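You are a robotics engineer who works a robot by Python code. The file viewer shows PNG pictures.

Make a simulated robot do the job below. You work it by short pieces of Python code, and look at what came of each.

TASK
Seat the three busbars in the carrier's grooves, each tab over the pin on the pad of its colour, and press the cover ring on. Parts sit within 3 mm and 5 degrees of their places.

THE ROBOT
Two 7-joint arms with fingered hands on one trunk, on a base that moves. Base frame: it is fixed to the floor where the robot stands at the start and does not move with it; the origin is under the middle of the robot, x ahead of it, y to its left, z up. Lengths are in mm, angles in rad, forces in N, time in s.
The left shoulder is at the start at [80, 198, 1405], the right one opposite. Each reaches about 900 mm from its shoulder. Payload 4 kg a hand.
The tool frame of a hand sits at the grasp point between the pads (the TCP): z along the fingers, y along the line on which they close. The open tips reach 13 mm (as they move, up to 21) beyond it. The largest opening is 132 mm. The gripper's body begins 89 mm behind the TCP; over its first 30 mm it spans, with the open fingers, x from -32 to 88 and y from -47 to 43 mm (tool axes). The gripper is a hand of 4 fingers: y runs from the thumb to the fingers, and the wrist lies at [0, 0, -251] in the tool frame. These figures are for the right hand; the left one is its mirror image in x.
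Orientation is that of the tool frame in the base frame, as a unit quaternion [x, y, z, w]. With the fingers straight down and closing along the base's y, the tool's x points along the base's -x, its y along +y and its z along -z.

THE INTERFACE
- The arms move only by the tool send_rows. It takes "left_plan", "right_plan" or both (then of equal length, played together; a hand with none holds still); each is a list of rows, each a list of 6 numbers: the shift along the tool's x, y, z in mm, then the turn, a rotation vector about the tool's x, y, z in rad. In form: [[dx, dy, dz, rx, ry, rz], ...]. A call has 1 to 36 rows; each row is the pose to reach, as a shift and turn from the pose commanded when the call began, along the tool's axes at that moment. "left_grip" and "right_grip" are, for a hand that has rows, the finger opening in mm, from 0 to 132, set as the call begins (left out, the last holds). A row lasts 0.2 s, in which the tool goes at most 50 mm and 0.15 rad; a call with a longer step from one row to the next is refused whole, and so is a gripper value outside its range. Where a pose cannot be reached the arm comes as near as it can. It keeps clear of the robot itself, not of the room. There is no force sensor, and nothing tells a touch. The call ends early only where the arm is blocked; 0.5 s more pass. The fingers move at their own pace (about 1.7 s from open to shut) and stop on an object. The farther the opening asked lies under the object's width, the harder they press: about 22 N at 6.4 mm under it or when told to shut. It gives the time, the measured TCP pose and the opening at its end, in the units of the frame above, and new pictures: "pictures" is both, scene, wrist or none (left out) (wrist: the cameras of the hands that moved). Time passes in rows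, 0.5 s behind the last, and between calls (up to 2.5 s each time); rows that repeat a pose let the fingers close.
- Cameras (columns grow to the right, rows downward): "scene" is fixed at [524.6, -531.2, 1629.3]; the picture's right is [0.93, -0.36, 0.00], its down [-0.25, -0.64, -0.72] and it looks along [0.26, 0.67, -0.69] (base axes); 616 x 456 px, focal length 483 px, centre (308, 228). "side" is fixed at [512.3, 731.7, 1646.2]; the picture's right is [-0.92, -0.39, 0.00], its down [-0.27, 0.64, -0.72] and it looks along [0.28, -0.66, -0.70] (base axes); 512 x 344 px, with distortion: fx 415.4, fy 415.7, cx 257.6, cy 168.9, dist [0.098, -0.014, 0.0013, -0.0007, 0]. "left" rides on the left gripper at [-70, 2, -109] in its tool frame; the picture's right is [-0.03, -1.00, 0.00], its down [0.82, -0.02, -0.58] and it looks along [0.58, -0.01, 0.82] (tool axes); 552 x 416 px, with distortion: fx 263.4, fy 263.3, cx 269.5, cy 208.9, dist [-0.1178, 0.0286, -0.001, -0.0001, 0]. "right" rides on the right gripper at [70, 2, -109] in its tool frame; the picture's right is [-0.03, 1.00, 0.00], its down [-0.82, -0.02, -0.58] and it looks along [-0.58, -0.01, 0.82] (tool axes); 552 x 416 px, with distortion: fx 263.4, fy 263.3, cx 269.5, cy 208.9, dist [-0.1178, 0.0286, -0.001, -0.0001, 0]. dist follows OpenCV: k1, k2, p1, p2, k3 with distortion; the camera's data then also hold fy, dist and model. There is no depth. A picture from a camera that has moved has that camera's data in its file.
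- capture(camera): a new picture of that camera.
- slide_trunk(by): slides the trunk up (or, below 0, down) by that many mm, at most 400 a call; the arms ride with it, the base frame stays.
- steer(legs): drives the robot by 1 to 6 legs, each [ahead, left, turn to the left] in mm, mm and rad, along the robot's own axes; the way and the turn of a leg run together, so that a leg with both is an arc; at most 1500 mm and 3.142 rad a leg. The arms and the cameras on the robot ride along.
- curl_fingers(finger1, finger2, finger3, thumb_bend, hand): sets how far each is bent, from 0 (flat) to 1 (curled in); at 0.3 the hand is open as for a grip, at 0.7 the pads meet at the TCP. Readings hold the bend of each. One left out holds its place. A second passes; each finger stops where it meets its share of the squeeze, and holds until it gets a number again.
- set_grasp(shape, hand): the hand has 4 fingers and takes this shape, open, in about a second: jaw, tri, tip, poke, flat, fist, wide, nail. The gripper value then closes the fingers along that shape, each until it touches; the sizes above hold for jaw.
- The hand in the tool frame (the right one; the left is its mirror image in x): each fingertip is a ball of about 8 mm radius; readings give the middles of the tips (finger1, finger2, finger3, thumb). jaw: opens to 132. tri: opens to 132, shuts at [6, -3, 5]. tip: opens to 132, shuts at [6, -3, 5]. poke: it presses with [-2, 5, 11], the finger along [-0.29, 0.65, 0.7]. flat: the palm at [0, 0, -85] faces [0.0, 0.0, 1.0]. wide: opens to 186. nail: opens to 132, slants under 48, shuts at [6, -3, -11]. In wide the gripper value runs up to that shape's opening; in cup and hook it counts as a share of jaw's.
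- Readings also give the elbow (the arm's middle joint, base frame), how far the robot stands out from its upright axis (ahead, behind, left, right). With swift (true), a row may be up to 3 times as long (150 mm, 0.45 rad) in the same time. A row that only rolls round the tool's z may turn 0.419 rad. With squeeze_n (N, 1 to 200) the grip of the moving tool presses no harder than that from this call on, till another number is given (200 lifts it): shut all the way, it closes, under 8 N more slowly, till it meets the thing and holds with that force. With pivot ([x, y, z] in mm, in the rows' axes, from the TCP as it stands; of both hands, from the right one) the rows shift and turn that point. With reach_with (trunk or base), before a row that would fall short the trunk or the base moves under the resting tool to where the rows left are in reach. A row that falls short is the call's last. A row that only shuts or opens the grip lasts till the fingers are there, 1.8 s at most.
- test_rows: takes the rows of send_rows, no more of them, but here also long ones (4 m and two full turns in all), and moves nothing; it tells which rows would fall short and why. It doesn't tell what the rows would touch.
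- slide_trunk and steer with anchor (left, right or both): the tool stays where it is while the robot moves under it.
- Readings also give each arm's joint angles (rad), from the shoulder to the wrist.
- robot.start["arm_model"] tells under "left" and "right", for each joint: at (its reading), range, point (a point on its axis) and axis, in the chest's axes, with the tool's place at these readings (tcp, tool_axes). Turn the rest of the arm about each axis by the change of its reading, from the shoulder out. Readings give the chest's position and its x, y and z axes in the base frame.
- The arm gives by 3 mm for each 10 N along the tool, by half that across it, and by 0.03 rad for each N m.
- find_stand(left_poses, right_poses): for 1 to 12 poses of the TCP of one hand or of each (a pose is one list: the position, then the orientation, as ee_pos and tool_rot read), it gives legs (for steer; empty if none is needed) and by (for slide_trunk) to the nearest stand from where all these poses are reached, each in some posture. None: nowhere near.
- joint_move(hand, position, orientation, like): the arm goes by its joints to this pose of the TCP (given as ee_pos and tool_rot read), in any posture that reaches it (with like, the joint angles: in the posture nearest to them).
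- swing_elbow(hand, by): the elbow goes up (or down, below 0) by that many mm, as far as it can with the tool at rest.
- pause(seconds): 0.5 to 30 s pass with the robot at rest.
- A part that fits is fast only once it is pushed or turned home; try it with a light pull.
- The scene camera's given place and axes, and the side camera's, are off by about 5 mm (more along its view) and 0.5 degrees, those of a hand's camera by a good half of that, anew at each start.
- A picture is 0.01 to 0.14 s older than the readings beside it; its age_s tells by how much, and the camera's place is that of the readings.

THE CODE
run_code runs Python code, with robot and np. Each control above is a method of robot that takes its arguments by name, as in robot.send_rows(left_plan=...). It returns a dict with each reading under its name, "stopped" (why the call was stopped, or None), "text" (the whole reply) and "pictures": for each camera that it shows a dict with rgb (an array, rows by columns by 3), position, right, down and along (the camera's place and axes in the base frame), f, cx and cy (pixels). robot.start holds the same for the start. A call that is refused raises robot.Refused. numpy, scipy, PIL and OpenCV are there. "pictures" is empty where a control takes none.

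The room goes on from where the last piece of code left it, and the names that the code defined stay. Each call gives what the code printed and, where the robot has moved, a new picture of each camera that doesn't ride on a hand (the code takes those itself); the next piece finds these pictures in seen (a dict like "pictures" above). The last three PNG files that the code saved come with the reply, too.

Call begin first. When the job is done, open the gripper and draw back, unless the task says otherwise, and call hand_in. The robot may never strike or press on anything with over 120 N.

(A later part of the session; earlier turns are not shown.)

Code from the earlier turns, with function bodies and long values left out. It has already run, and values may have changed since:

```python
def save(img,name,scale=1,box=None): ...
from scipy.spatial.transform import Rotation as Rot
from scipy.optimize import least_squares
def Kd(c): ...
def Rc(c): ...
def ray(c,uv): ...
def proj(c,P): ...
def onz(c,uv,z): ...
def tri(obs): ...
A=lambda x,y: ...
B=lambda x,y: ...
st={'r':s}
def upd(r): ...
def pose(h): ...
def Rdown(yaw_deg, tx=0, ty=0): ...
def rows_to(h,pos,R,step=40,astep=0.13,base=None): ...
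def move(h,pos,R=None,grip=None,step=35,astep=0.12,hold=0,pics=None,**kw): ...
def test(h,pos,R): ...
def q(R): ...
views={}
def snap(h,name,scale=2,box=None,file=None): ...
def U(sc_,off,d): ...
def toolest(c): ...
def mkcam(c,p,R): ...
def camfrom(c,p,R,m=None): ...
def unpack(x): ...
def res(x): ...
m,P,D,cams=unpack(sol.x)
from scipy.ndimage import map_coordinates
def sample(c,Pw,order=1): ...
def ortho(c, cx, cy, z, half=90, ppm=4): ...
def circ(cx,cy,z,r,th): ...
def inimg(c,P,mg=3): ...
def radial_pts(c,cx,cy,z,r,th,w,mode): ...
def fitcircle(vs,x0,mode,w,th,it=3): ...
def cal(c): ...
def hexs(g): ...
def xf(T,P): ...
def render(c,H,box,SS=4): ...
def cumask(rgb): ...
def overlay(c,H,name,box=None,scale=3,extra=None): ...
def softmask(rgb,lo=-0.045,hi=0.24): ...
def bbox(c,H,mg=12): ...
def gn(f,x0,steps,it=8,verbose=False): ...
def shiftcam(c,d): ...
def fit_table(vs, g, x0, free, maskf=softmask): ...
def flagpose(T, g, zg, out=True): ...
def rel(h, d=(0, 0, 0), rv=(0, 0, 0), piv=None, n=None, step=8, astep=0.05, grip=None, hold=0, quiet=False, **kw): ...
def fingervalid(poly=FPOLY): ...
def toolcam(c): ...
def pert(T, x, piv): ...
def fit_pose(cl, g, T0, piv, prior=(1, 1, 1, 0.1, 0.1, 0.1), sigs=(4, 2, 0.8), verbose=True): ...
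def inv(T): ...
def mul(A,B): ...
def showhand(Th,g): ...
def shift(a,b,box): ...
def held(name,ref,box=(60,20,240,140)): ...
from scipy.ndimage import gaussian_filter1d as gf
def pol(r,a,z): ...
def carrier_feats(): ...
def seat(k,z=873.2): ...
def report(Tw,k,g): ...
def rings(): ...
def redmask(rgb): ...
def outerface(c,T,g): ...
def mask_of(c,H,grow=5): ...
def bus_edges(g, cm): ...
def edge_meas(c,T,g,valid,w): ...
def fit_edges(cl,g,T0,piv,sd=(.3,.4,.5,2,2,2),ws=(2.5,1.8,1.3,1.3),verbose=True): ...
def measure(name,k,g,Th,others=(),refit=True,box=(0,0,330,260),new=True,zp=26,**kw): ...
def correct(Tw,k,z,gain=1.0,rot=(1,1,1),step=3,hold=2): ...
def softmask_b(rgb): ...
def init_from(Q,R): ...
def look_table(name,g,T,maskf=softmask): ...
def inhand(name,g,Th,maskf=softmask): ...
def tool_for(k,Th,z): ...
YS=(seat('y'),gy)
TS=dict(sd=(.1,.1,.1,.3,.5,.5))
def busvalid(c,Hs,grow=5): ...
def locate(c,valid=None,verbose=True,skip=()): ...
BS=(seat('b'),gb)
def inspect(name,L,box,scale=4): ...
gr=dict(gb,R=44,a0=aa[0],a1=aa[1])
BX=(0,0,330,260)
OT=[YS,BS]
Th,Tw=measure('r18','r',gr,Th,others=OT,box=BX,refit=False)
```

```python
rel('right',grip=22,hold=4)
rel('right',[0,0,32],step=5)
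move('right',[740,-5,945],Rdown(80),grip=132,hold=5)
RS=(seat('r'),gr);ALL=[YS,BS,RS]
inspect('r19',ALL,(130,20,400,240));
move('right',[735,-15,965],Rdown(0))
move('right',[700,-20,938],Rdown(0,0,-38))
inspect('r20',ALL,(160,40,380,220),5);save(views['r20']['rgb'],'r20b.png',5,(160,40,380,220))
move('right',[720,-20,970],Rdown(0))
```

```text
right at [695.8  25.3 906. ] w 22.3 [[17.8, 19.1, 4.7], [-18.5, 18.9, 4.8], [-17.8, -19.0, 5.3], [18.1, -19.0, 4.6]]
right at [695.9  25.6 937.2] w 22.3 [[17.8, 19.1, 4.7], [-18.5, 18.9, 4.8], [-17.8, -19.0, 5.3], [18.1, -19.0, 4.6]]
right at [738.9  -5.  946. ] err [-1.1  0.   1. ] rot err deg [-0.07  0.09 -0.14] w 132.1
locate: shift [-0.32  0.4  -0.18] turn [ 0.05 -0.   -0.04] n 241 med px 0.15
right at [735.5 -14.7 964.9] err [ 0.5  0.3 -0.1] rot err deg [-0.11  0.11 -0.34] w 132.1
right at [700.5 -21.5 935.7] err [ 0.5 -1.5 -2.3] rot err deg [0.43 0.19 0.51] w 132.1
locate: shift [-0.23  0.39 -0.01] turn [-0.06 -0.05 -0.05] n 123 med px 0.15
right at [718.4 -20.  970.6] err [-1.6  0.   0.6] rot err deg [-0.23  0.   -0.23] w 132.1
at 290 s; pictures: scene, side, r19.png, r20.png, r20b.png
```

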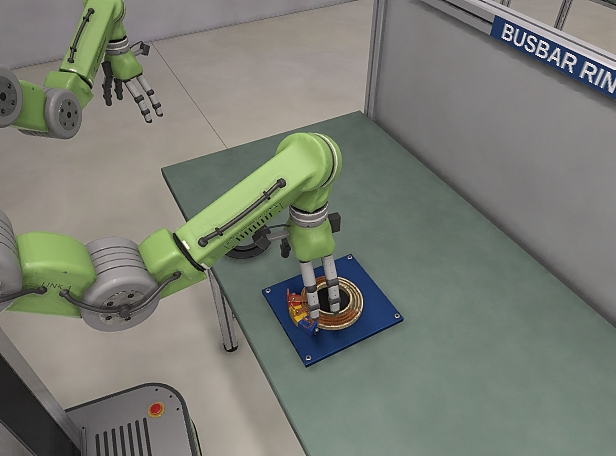

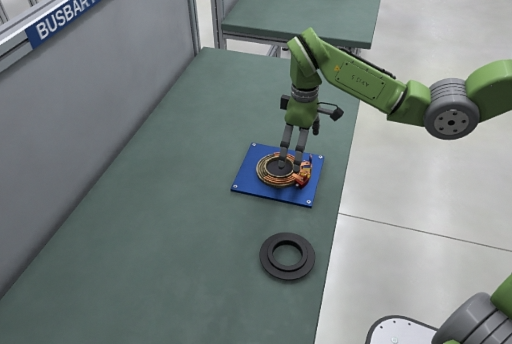

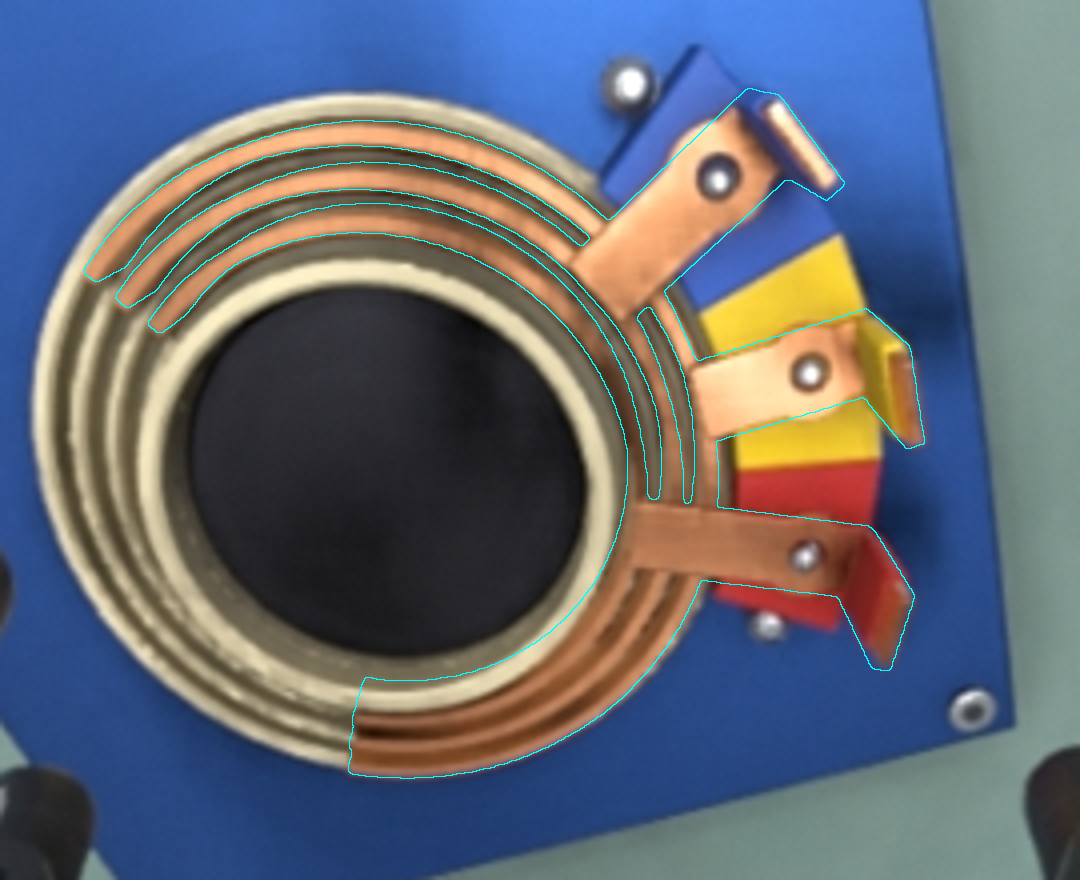

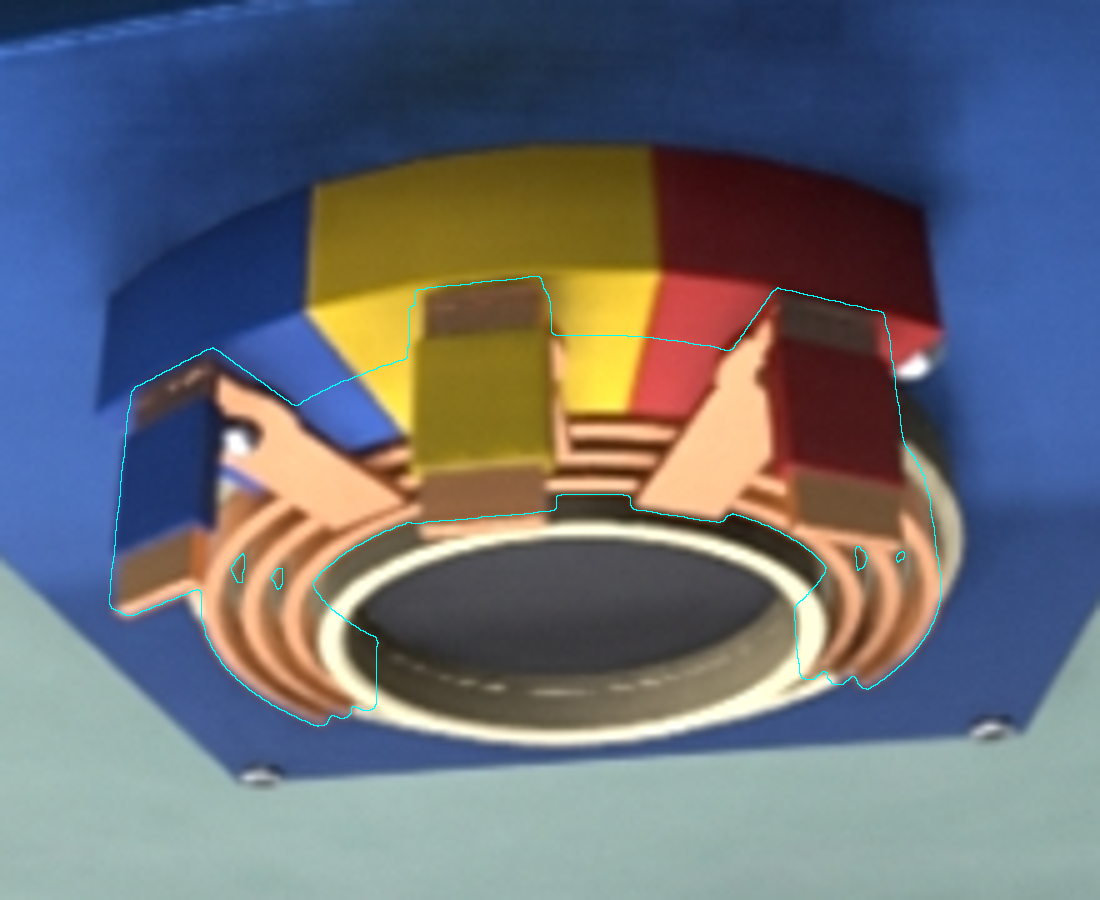

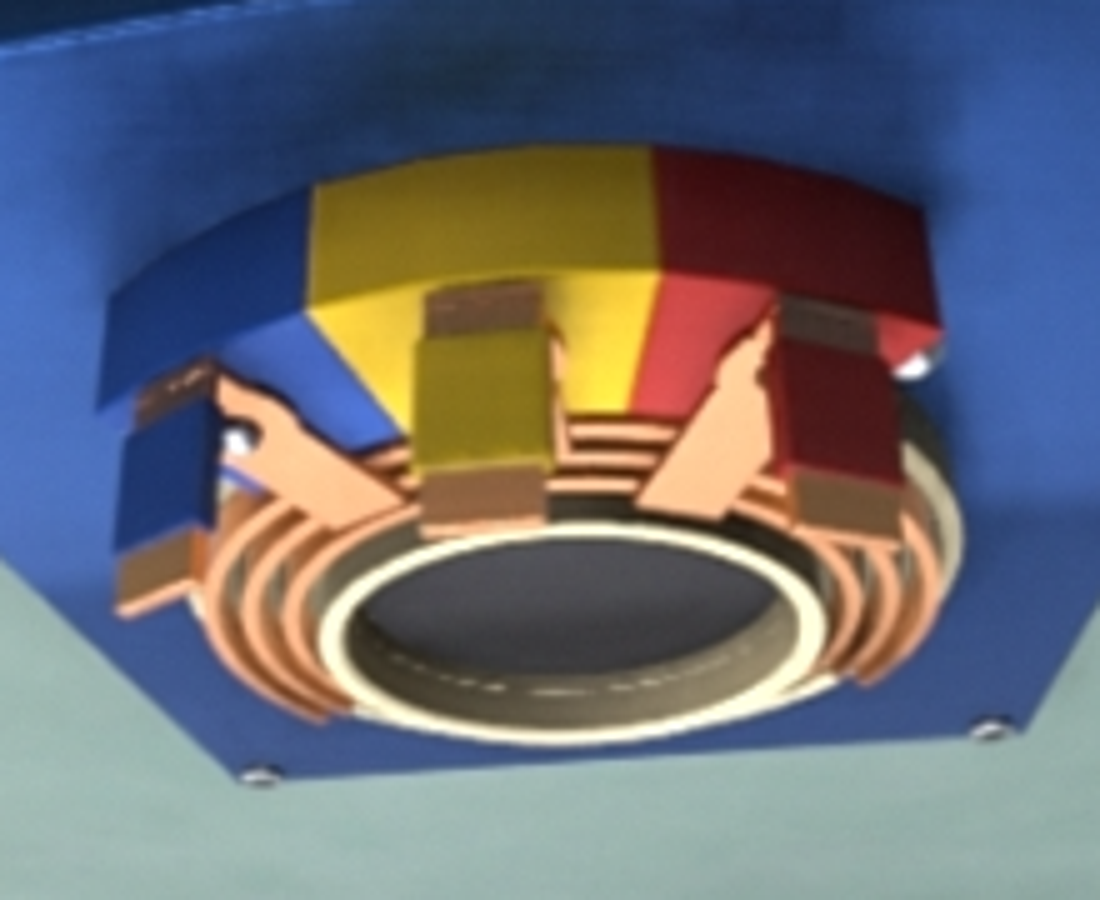

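```python
move('right',[670,215,960],Rdown(60))
move('right',[662,222,935],Rdown(90))
c=snap('right','k1',3,(100,0,450,330));cams['k1']=cal(c)
move('right',[662,222,935],Rdown(0))
c=snap('right','k2',3,(100,0,450,330));cams['k2']=cal(c)
move('right',[640,205,945],Rdown(30))
pk=np.array([612,193,915])
test('right',pk,Rdown(30,0,-45))
```

```text
right at [670.4 216.1 959.5] err [ 0.4  1.1 -0.5] rot err deg [-0.03 -0.41  0.16] w 132.1
right at [662.7 222.5 935.1] err [0.7 0.5 0.1] rot err deg [-0.16  0.49 -0.24] w 132.1
right at [663.4 222.4 936.5] err [1.4 0.4 1.5] rot err deg [ 0.11 -0.11  0.11] w 132.1
right at [637.8 204.5 944.9] err [-2.2 -0.5 -0.1] rot err deg [ 0.06 -0.22  0.02] w 132.1
every row is in reach
right fingertips at the last pose, as now bent (base frame): [[567.0, 252.0, 898.0], [589.0, 265.0, 924.0], [663.0, 137.0, 924.0], [641.0, 124.0, 898.0]]
at 298 s; pictures: scene, side, k1.png, k2.png
```

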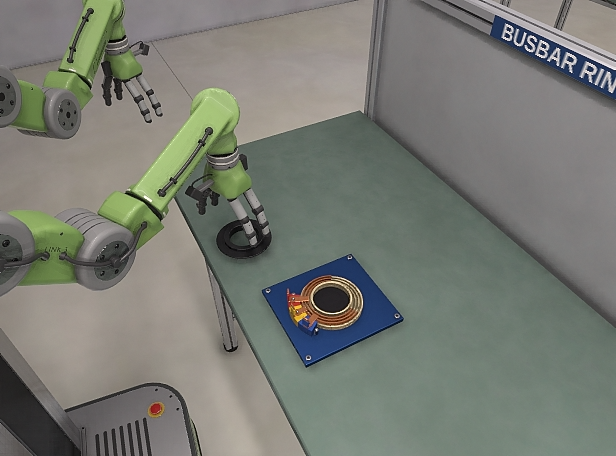

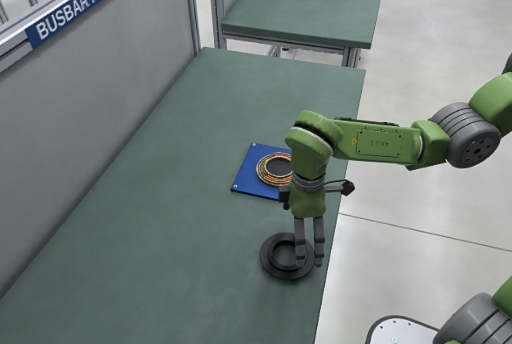

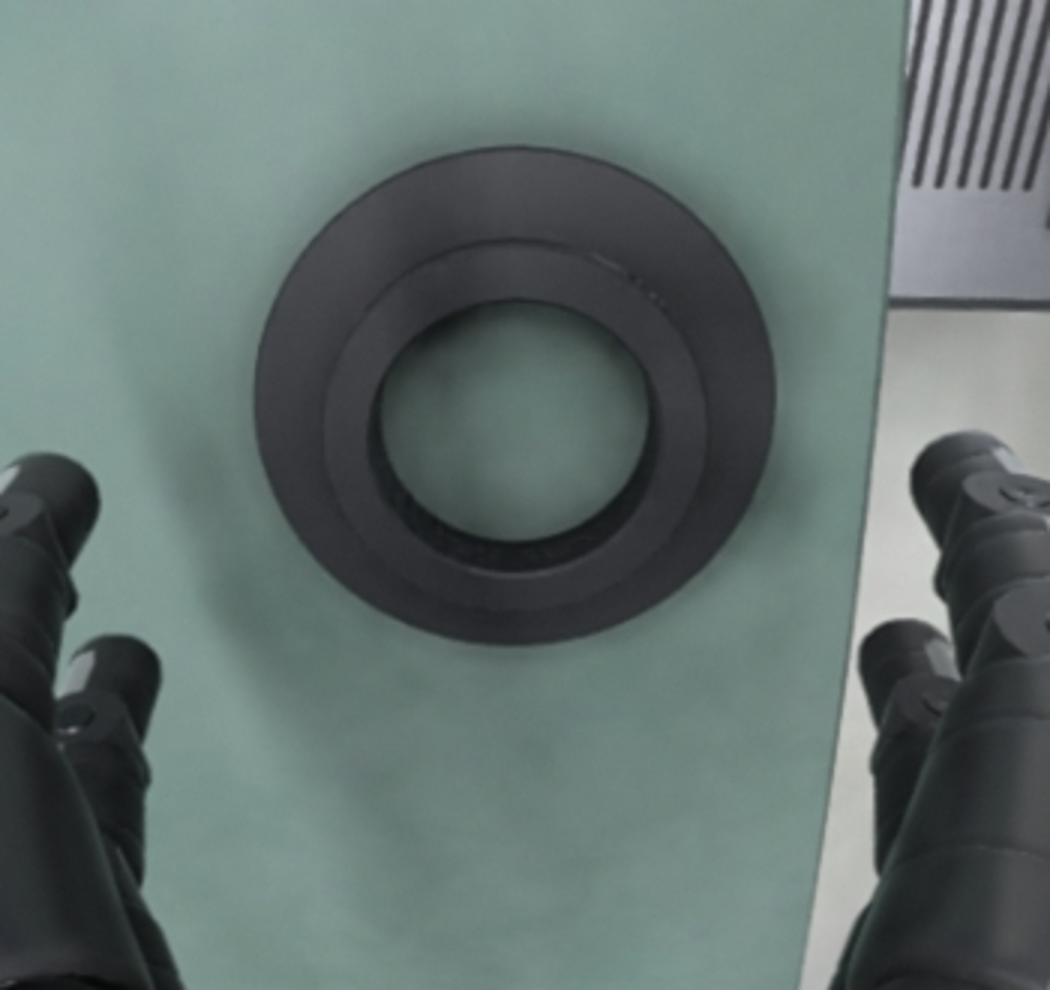

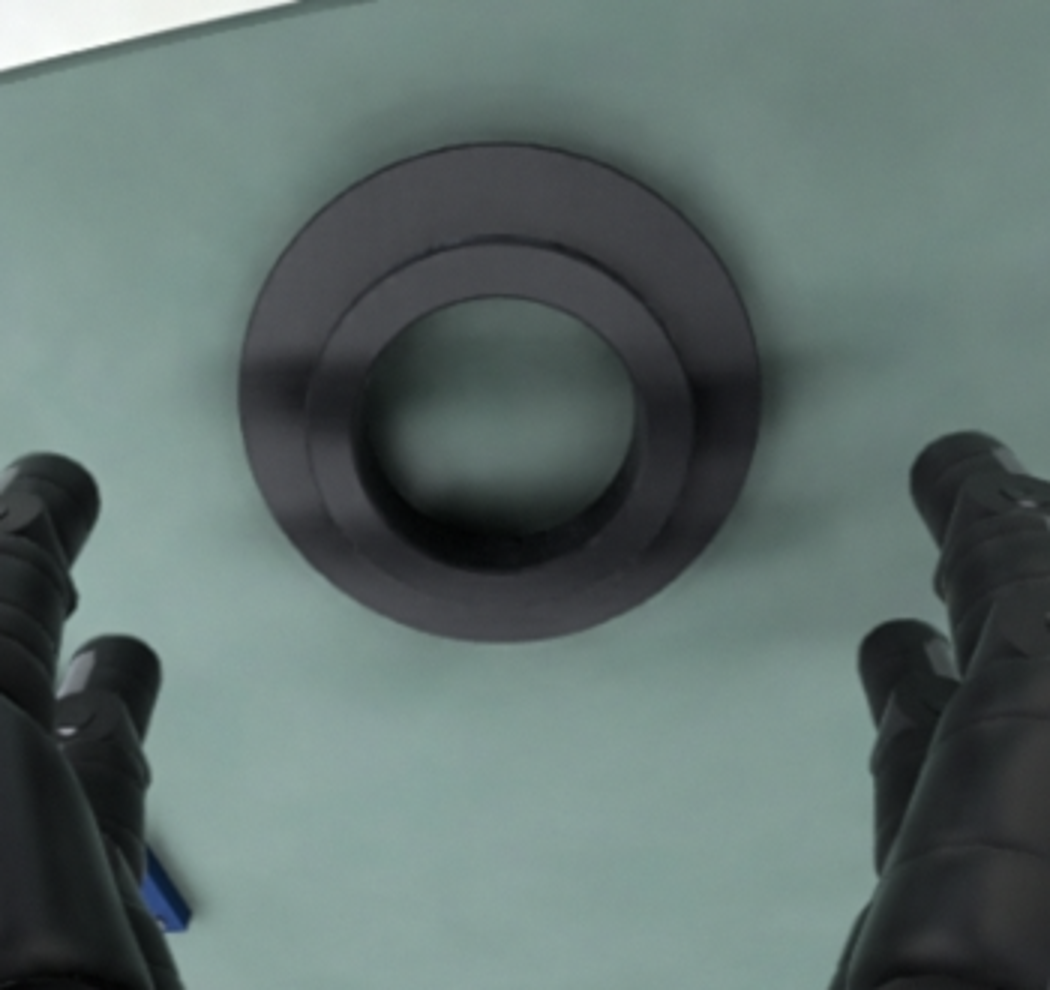

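```python
move('right',[612,193,930],Rdown(30,0,-45))
move('right',[600,186,905],Rdown(30,0,-48))
c=snap('right','k3',5,(160,90,380,260));cams['k3']=cal(c)
print(st['r']['right_elbow'],c['position'])
g=np.clip((c['rgb'][90:260,160:380].astype(float)/110)**0.7*255,0,255).astype(np.uint8);save(g,'k3b.png',5)
move('right',[612,193,940],Rdown(30,0,-45))
move('right',[655,220,945],Rdown(60))
```

```text
right at [612.5 193.6 929.6] err [ 0.5  0.6 -0.4] rot err deg [-0.12 -0.04 -0.32] w 132.1
right at [600.  186.  904.7] err [ 0.   0.  -0.3] rot err deg [0.05 0.24 0.24] w 132.1
[228.0, -133.9, 1084.1] [489.6 123.4 926.4]
right at [610.4 192.2 939.4] err [-1.6 -0.8 -0.6] rot err deg [ 0.03 -0.2   0.36] w 132.1
right at [656.8 220.3 945.8] err [1.8 0.3 0.8] rot err deg [ 0.    0.   -0.16] w 132.1
at 304 s; pictures: scene, side, k3.png, k3b.png
```

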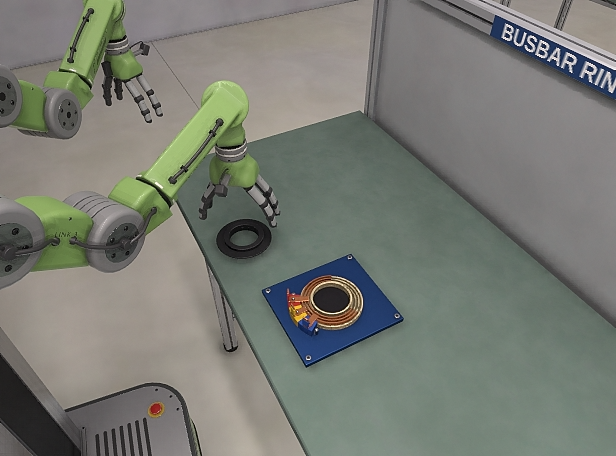

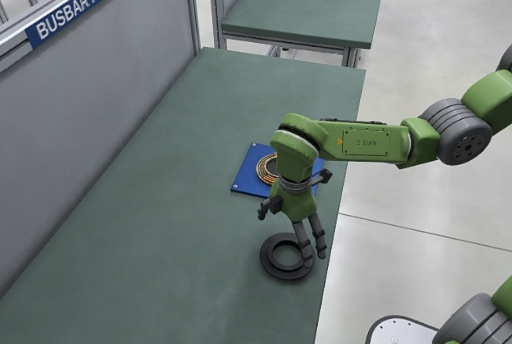

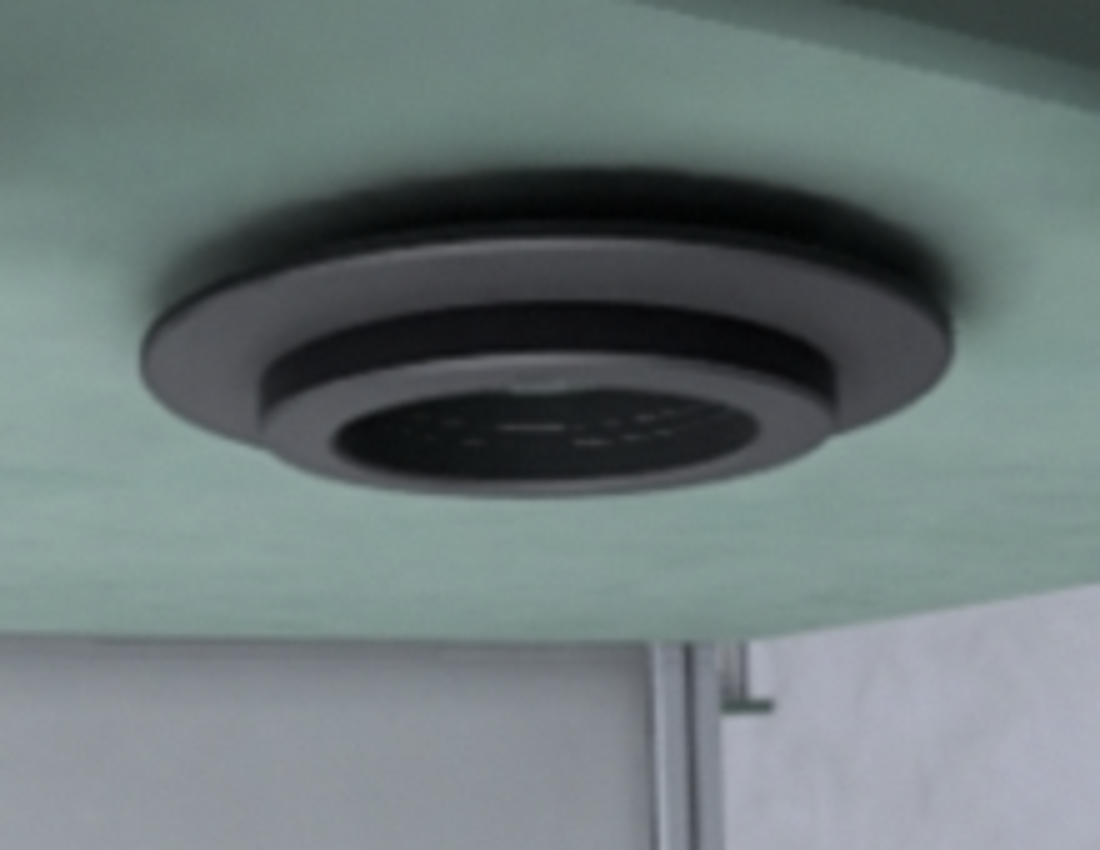

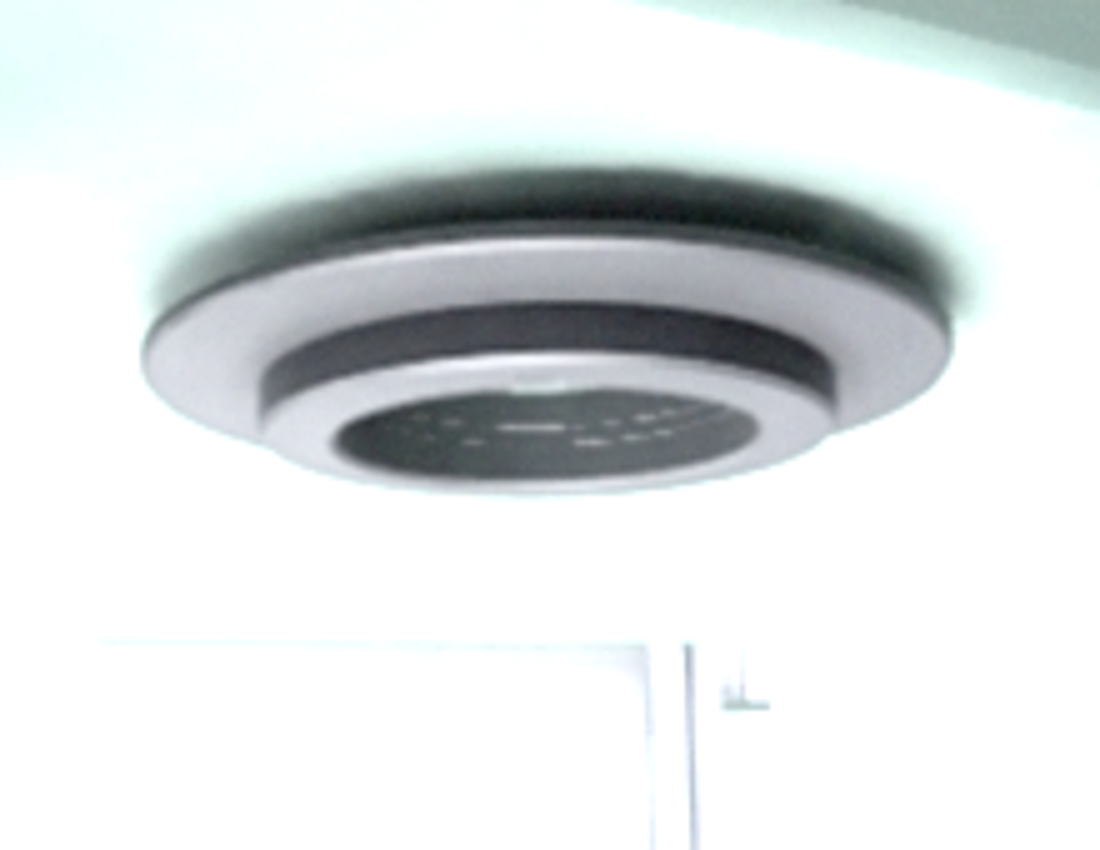

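```python
def UL(sc_,off,L): return np.array([((x+.5)/sc_-.5+off[0],(y+.5)/sc_-.5+off[1]) for x,y in L])
ro=[('k1','F',UL(3,(100,0),[(515,146),(254,395),(777,390),(515,645)])),('k1','C',UL(3,(100,0),[(515,241),(324,425),(707,420),(515,611)])),('k1','I',UL(3,(100,0),[(515,300),(367,425),(663,422),(515,574)])),('k1','B',UL(3,(100,0),[(515,542),(382,415),(648,412)])),
('k2','F',UL(3,(100,0),[(500,143),(238,390),(761,385),(500,642)])),('k2','C',UL(3,(100,0),[(500,241),(308,420),(693,418)])),('k2','I',UL(3,(100,0),[(500,295),(352,420),(500,573)])),
('k3','F',UL(5,(160,90),[(560,236),(142,365),(952,345)])),('k3','Fb',UL(5,(160,90),[(560,220)])),('k3','Cb',UL(5,(160,90),[(560,301)])),('k3','C',UL(5,(160,90),[(555,351),(261,425),(838,412),(545,497)])),('k3','I',UL(5,(160,90),[(545,388),(334,441),(760,428),(545,480)])),('k3','B',UL(5,(160,90),[(540,394)]))]
TH=np.radians(np.arange(0,360,.25))
def rr(x):
    cx,cy,rF,zF,rC,zC,rI,zB,zFb=x[:9];D=dict(zip(('k1','k2','k3'),x[9:].reshape(3,3)))
    C={'F':(zF,rF),'C':(zC,rC),'I':(zC,rI),'B':(zB,rI),'Fb':(zFb,rF),'Cb':(zF,rC)};out=[]
    for n,k,uv in ro:
        pp=proj(shiftcam(cams[n],D[n]),circ(cx,cy,*C[k],TH))
        for p in uv:
            i=np.argmin(((pp-p)**2).sum(1));e=pp[(i+1)%len(pp)]-pp[i-1];e/=np.linalg.norm(e)
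            out.append(((p-pp[i])@[-e[1],e[0]])/0.3)
    return np.r_[out,x[9:]/0.6,(zB-859.7)/0.7]
so=least_squares(rr,np.r_[661,224,61,870,43,878,33,860,867,np.zeros(9)],diff_step=None,x_scale=1.0,loss='soft_l1')
print(dict(zip('cx cy rF zF rC zC rI zB zFb'.split(),so.x[:9].round(2).tolist())),so.x[9:],np.abs(so.fun).mean())
RG=so.x[:9].copy()
```

```text
{'cx': 660.11, 'cy': 220.93, 'rF': 60.66, 'zF': 868.7, 'rC': 43.45, 'zC': 876.36, 'rI': 32.84, 'zB': 859.86, 'zFb': 866.64} [ 0.22  0.33  0.05 -0.13  0.02 -0.3  -0.08 -0.36  0.1 ] 1.2870920351394595
at 304 s; pictures: none, as the robot has not moved
```

```python
Rk=Rdown(6.4)
move('right',[RG[0],RG[1],925],Rk,hold=1)
for w in (76,84,100):
    rel('right',grip=w,hold=3)
c=snap('right','k4');cams['k4']=cal(c)
def ringlines(T):
    th=np.radians(np.arange(0,360,2.))
    return [(xf(T,circ(0,0,z,r,th)),col) for r,z,col in ((60.66,8.85,(0,255,255)),(43.45,16.5,(0,255,255)),(32.84,16.5,(0,255,255)),(32.84,0,(255,255,0)))]
Tk=(np.array([RG[0],RG[1],859.85]),Rot.identity())
overlay(cams['k4'],None,'k4.png',(100,0,450,300),3,extra=ringlines(Tk)+[(xf(cams['k4']['tool'],c['tips']),(255,0,0))]);
```

```text
right at [659.2 220.6 924.8] err [-0.91 -0.33 -0.2 ] rot err deg [-0.23 -0.01 -0.09] w 132.1
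right at [659.2 220.5 924.8] w 75.1 [[17.7, 46.5, 5.7], [-17.8, 46.2, 4.9], [-17.9, -44.6, 5.3], [18.5, -45.6, 5.4]]
right at [659.2 220.5 924.8] w 83.9 [[18.0, 49.3, 4.9], [-18.0, 48.7, 6.4], [-18.4, -50.3, 5.5], [18.2, -49.3, 6.1]]
right at [659.2 220.5 924.8] w 97.8 [[17.7, 57.0, 4.8], [-18.2, 58.9, 5.8], [-18.0, -57.2, 5.7], [18.3, -58.7, 6.6]]
at 311 s; pictures: scene, side, k4.png
```

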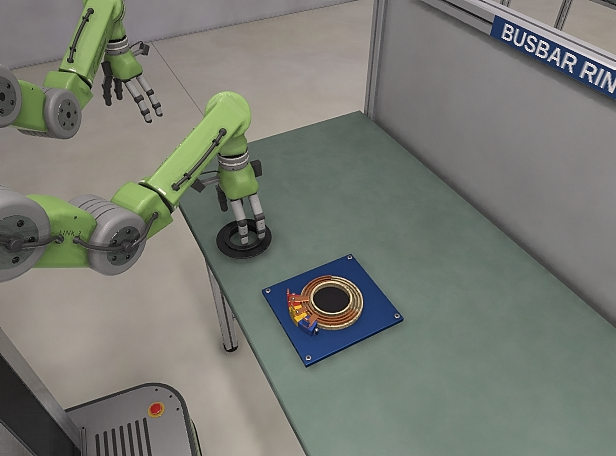

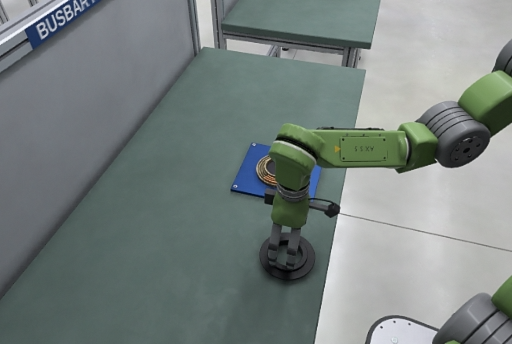

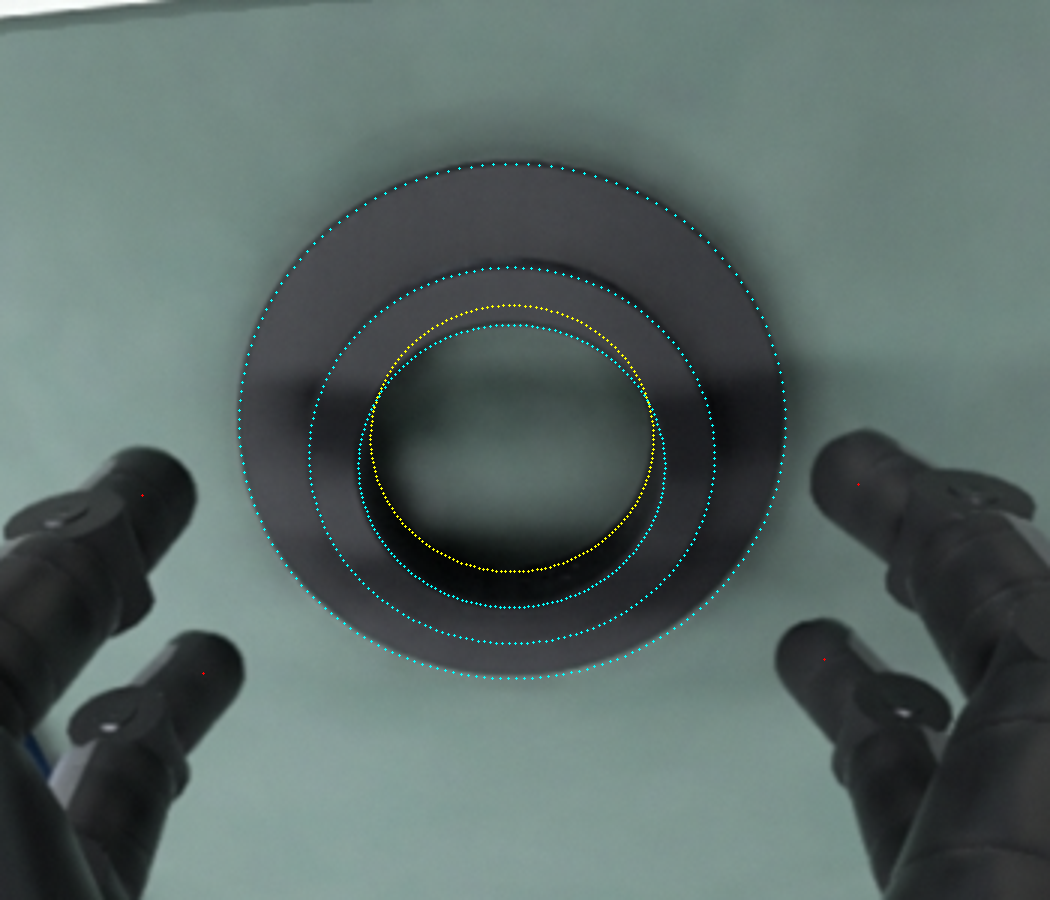

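```python
rel('right',grip=90,hold=2,quiet=True)
p=pose('right')[0]
rel('right',[RG[0]-p[0]-0.7,RG[1]-p[1],890-p[2]],step=8,hold=1)
c=cal(snap('right','k5'));p=c['tool'][0];print(p)
rel('right',[0,0,882.5-p[2]],step=2,hold=1)
c=cal(snap('right','k5'));cams['k5']=c
overlay(c,None,'k5.png',(80,0,470,320),3,extra=ringlines(Tk)+[(xf(c['tool'],c['tips']),(255,0,0))]);
rel('right',grip=0,hold=6)
c=cal(snap('right','k6'));cams['k6']=c
overlay(c,None,'k6.png',(80,0,470,320),3,extra=ringlines(Tk)+[(xf(c['tool'],c['tips']),(255,0,0))]);
Thk=mul(inv(c['tool']),Tk)
rel('right',[0,0,9],step=3,hold=2)
c=cal(snap('right','k7'));cams['k7']=c
overlay(c,None,'k7.png',(80,0,470,320),3,extra=ringlines(mul(c['tool'],Thk))+[(xf(c['tool'],c['tips']),(255,0,0))]);
```

```text
right at [659.5 221.3 889.4] w 88.2 [[18.3, 52.8, 6.6], [-18.0, 52.8, 6.1], [-18.2, -52.4, 5.0], [17.6, -52.7, 5.6]]
[660.41 220.77 889.2 ]
right at [659.1 221.  884.4] w 88.2 [[18.3, 52.8, 6.6], [-18.0, 52.8, 6.1], [-18.2, -52.4, 5.0], [17.6, -52.7, 5.6]]
right at [660.7 222.  889.3] w 63.1 [[18.3, 40.4, 5.3], [-18.1, 39.7, 5.4], [-18.3, -41.5, 4.3], [18.8, -38.6, 4.6]]
right at [659.7 220.6 892.6] w 62.9 [[18.3, 40.4, 5.3], [-18.1, 39.7, 5.4], [-18.3, -41.5, 4.3], [18.8, -38.6, 4.6]]
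at 319 s; pictures: scene, side, k5.png, k6.png, k7.png
```

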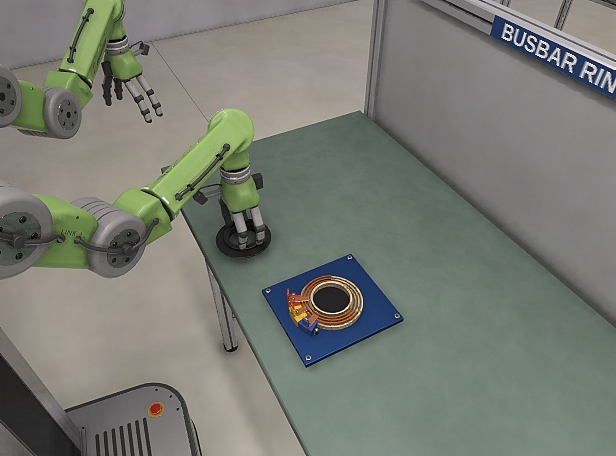

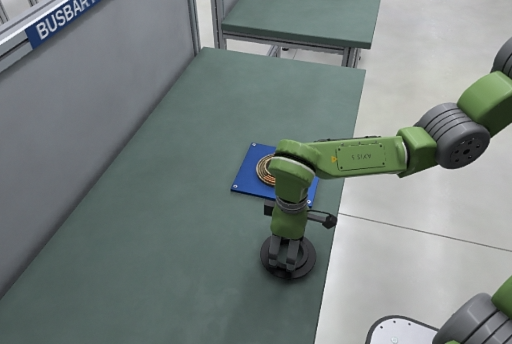

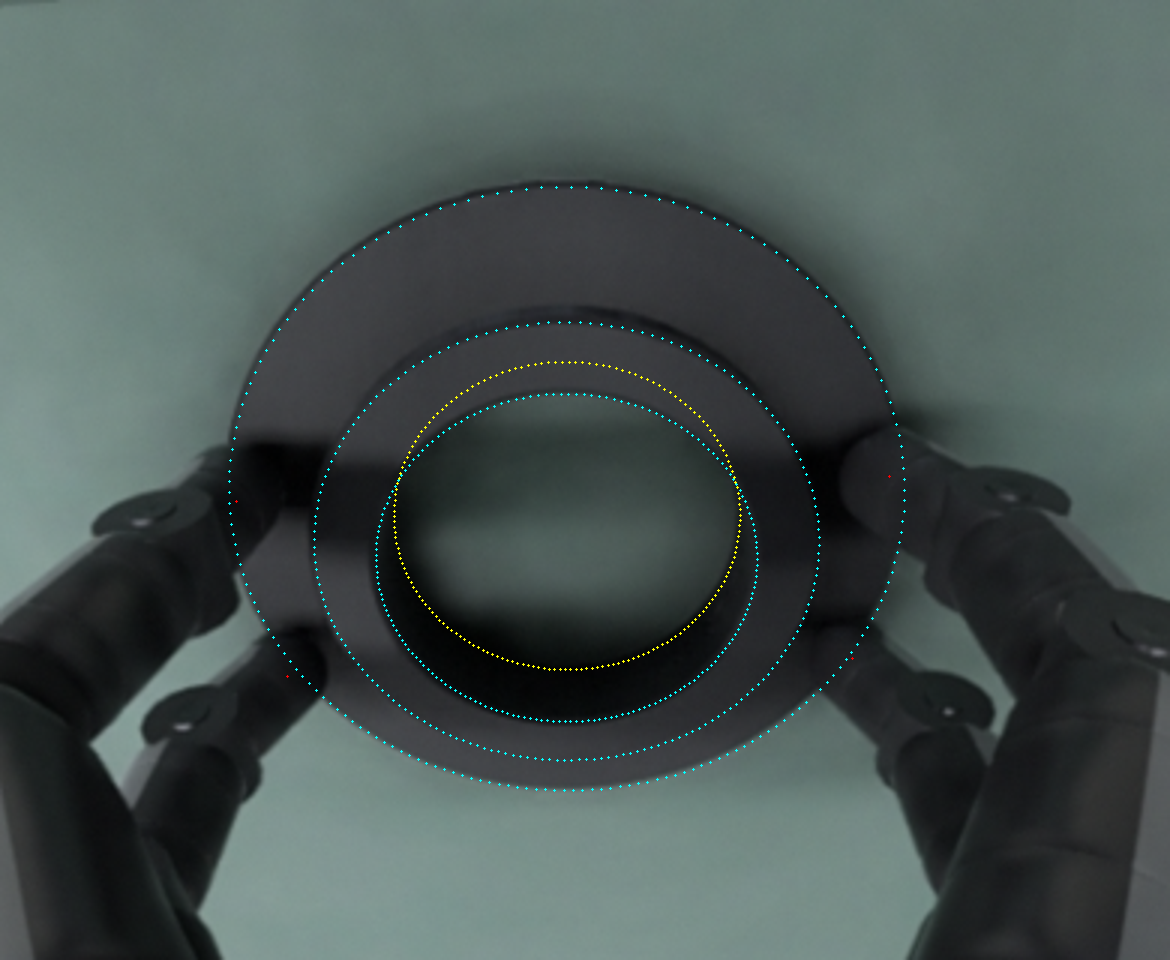

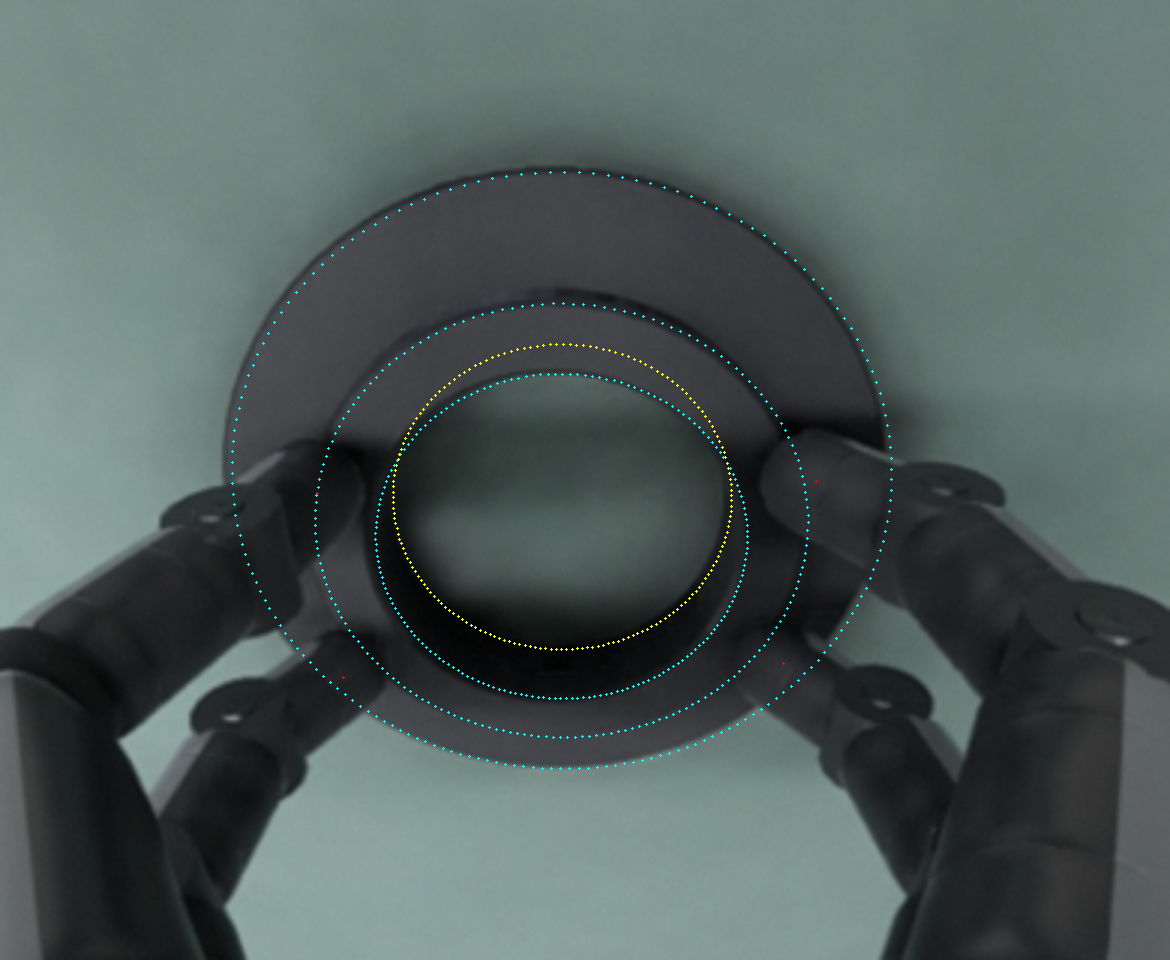

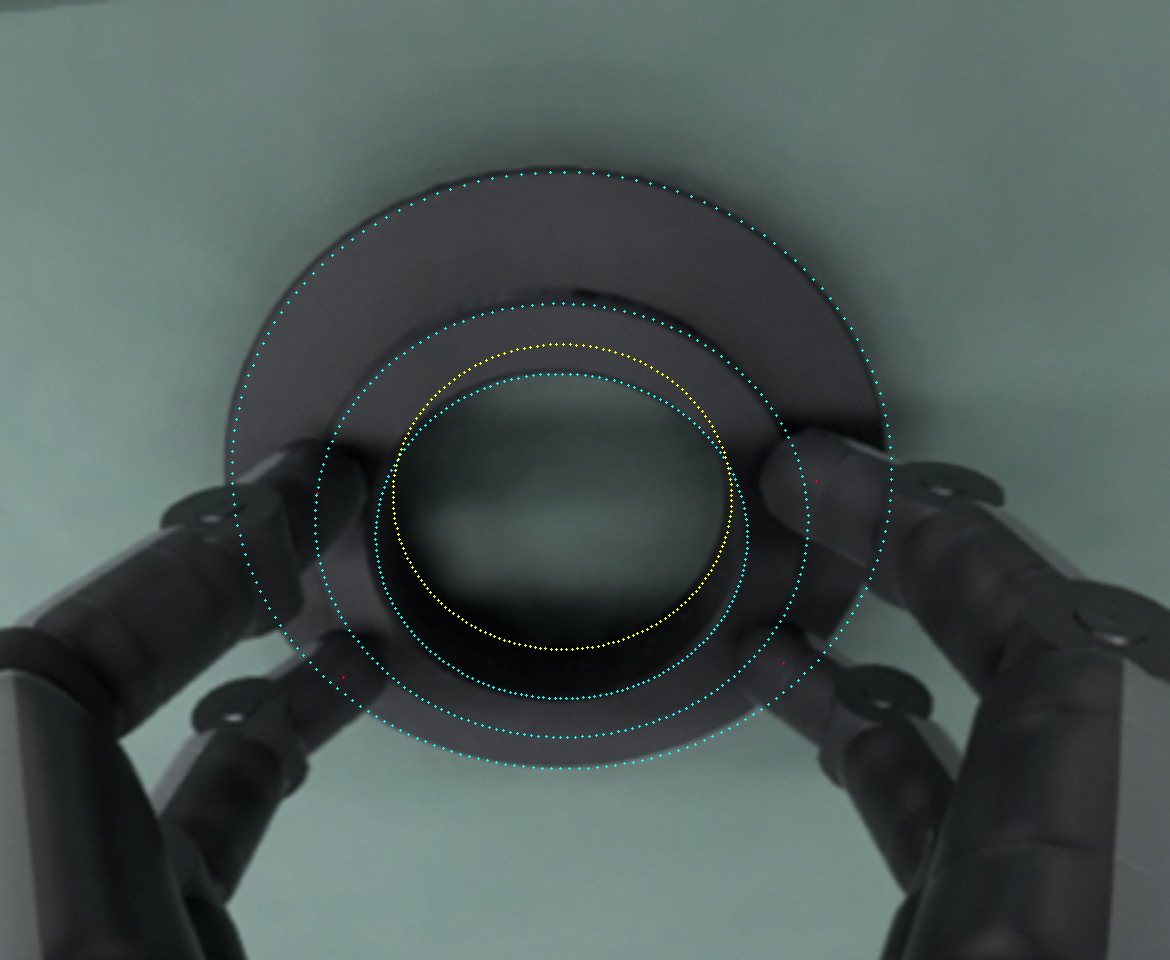

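```python
rel('right',[0,0,-2],step=2,hold=1)
rel('right',grip=132,hold=5)
def ring_edges(c,T,valid,w,which=('F','I')):
    cm=xf(inv(T),c['position']);th=np.radians(np.arange(0,360,3.));u=np.c_[np.cos(th),np.sin(th),0*th];tg=np.c_[-u[:,1],u[:,0],0*th]
    Pm=[];Tg=[];Sg=[]
    if 'F' in which:
        vis=((cm-60.66*u)*u).sum(1)>0
        Pm.append(60.66*u+np.where(vis[:,None],[0,0,6.8],[0,0,8.85]));Tg.append(tg);Sg.append(u)
    if 'I' in which:
        hid=((cm-32.84*u)*u).sum(1)>10
        # near side: top edge of the bore against the background
        Pq=32.84*u+[0,0,16.5];v=Pq-cm;Qb=Pq+v*(16.5/-v[:,2:3]);ok=np.linalg.norm(Qb[:,:2],axis=1)<31.5
        Pm.append(Pq[ok]);Tg.append(tg[ok]);Sg.append(-u[ok])
    Pm,Tg,Sg=map(np.concatenate,(Pm,Tg,Sg))
    ok=inimg(c,xf(T,Pm),6);Pm,Tg,Sg=Pm[ok],Tg[ok],Sg[ok]
    uv=proj(c,xf(T,Pm));e=proj(c,xf(T,Pm+Tg*.2))-uv;e/=np.linalg.norm(e,axis=1,keepdims=True);nn=np.c_[-e[:,1],e[:,0]]
    nn*=np.sign(((proj(c,xf(T,Pm+Sg*.2))-uv)*nn).sum(1))[:,None]
    ds=np.arange(-w-1,w+1.01,.1);L=uv[:,None]+ds[None,:,None]*nn[:,None];im=c['rgb'].astype(float)
    v=np.stack([map_coordinates(im[...,i],[L[...,1],L[...,0]],order=3,mode='nearest') for i in range(3)],-1)
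    f=gf(v,5,axis=1,order=1,mode='nearest').max(-1)[:,10:-10];i=f.argmax(1);iu=np.round(uv).astype(int)
    ok=(i>0)&(i<f.shape[1]-1)&valid[iu[:,1],iu[:,0]]&(f.max(1)>.8)
    return Pm[ok],(uv+nn*ds[10+i][:,None])[ok],nn[ok]
def fit_ring(c,T0,valid,sd=(5,5,.5,.2,.2,.01),ws=(6,3,1.5,1.5),which=('F','I')):
    x=np.zeros(6);piv=np.array([0,0,8.])
    for w in ws:
        M=ring_edges(c,pert(T0,x,piv),valid,w,which)
        def rs(x):
            r=((proj(c,xf(pert(T0,x,piv),M[0]))-M[1])*M[2]).sum(1)/0.6
            return np.r_[np.sign(r)*np.sqrt(2*(np.sqrt(1+r*r)-1)),x/np.array(sd)]
        so=least_squares(rs,x);x=so.x
    print('ring fit',x.round(2),'n',len(M[0]),'med px %.2f'%np.median(np.abs(so.fun[:-6])*.6))
    return pert(T0,x,piv)
VR=np.ones((416,552),bool);VR[135:,:175]=False;VR[135:,365:]=False
c=cal(snap('right','k8'));cams['k8']=c
Tk=fit_ring(c,Tk,VR);print(Tk[0],'in tool',mul(inv(c['tool']),Tk)[0],c['tool'][0])
overlay(c,None,'k8.png',(60,0,490,320),3,extra=ringlines(Tk)+[(xf(c['tool'],c['tips']),(255,0,0))]);
```

```text
right at [658.8 220.9 889. ] w 62.9 [[18.3, 40.4, 5.3], [-18.1, 39.7, 5.4], [-18.3, -41.5, 4.3], [18.8, -38.6, 4.6]]
right at [658.8 220.9 889.1] w 130.7 [[18.1, 74.3, 5.6], [-17.3, 74.5, 5.2], [-17.5, -73.7, 5.3], [17.9, -73.8, 4.9]]
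ring fit [-1.66 -1.52 -0.13 -0.19  0.77 -0.  ] n 113 med px 0.20
[658.34 219.38 859.72] in tool [ 1.58 -1.73 29.19] [659.76 221.32 888.9 ]
at 322 s; pictures: scene, side, k8.png
```

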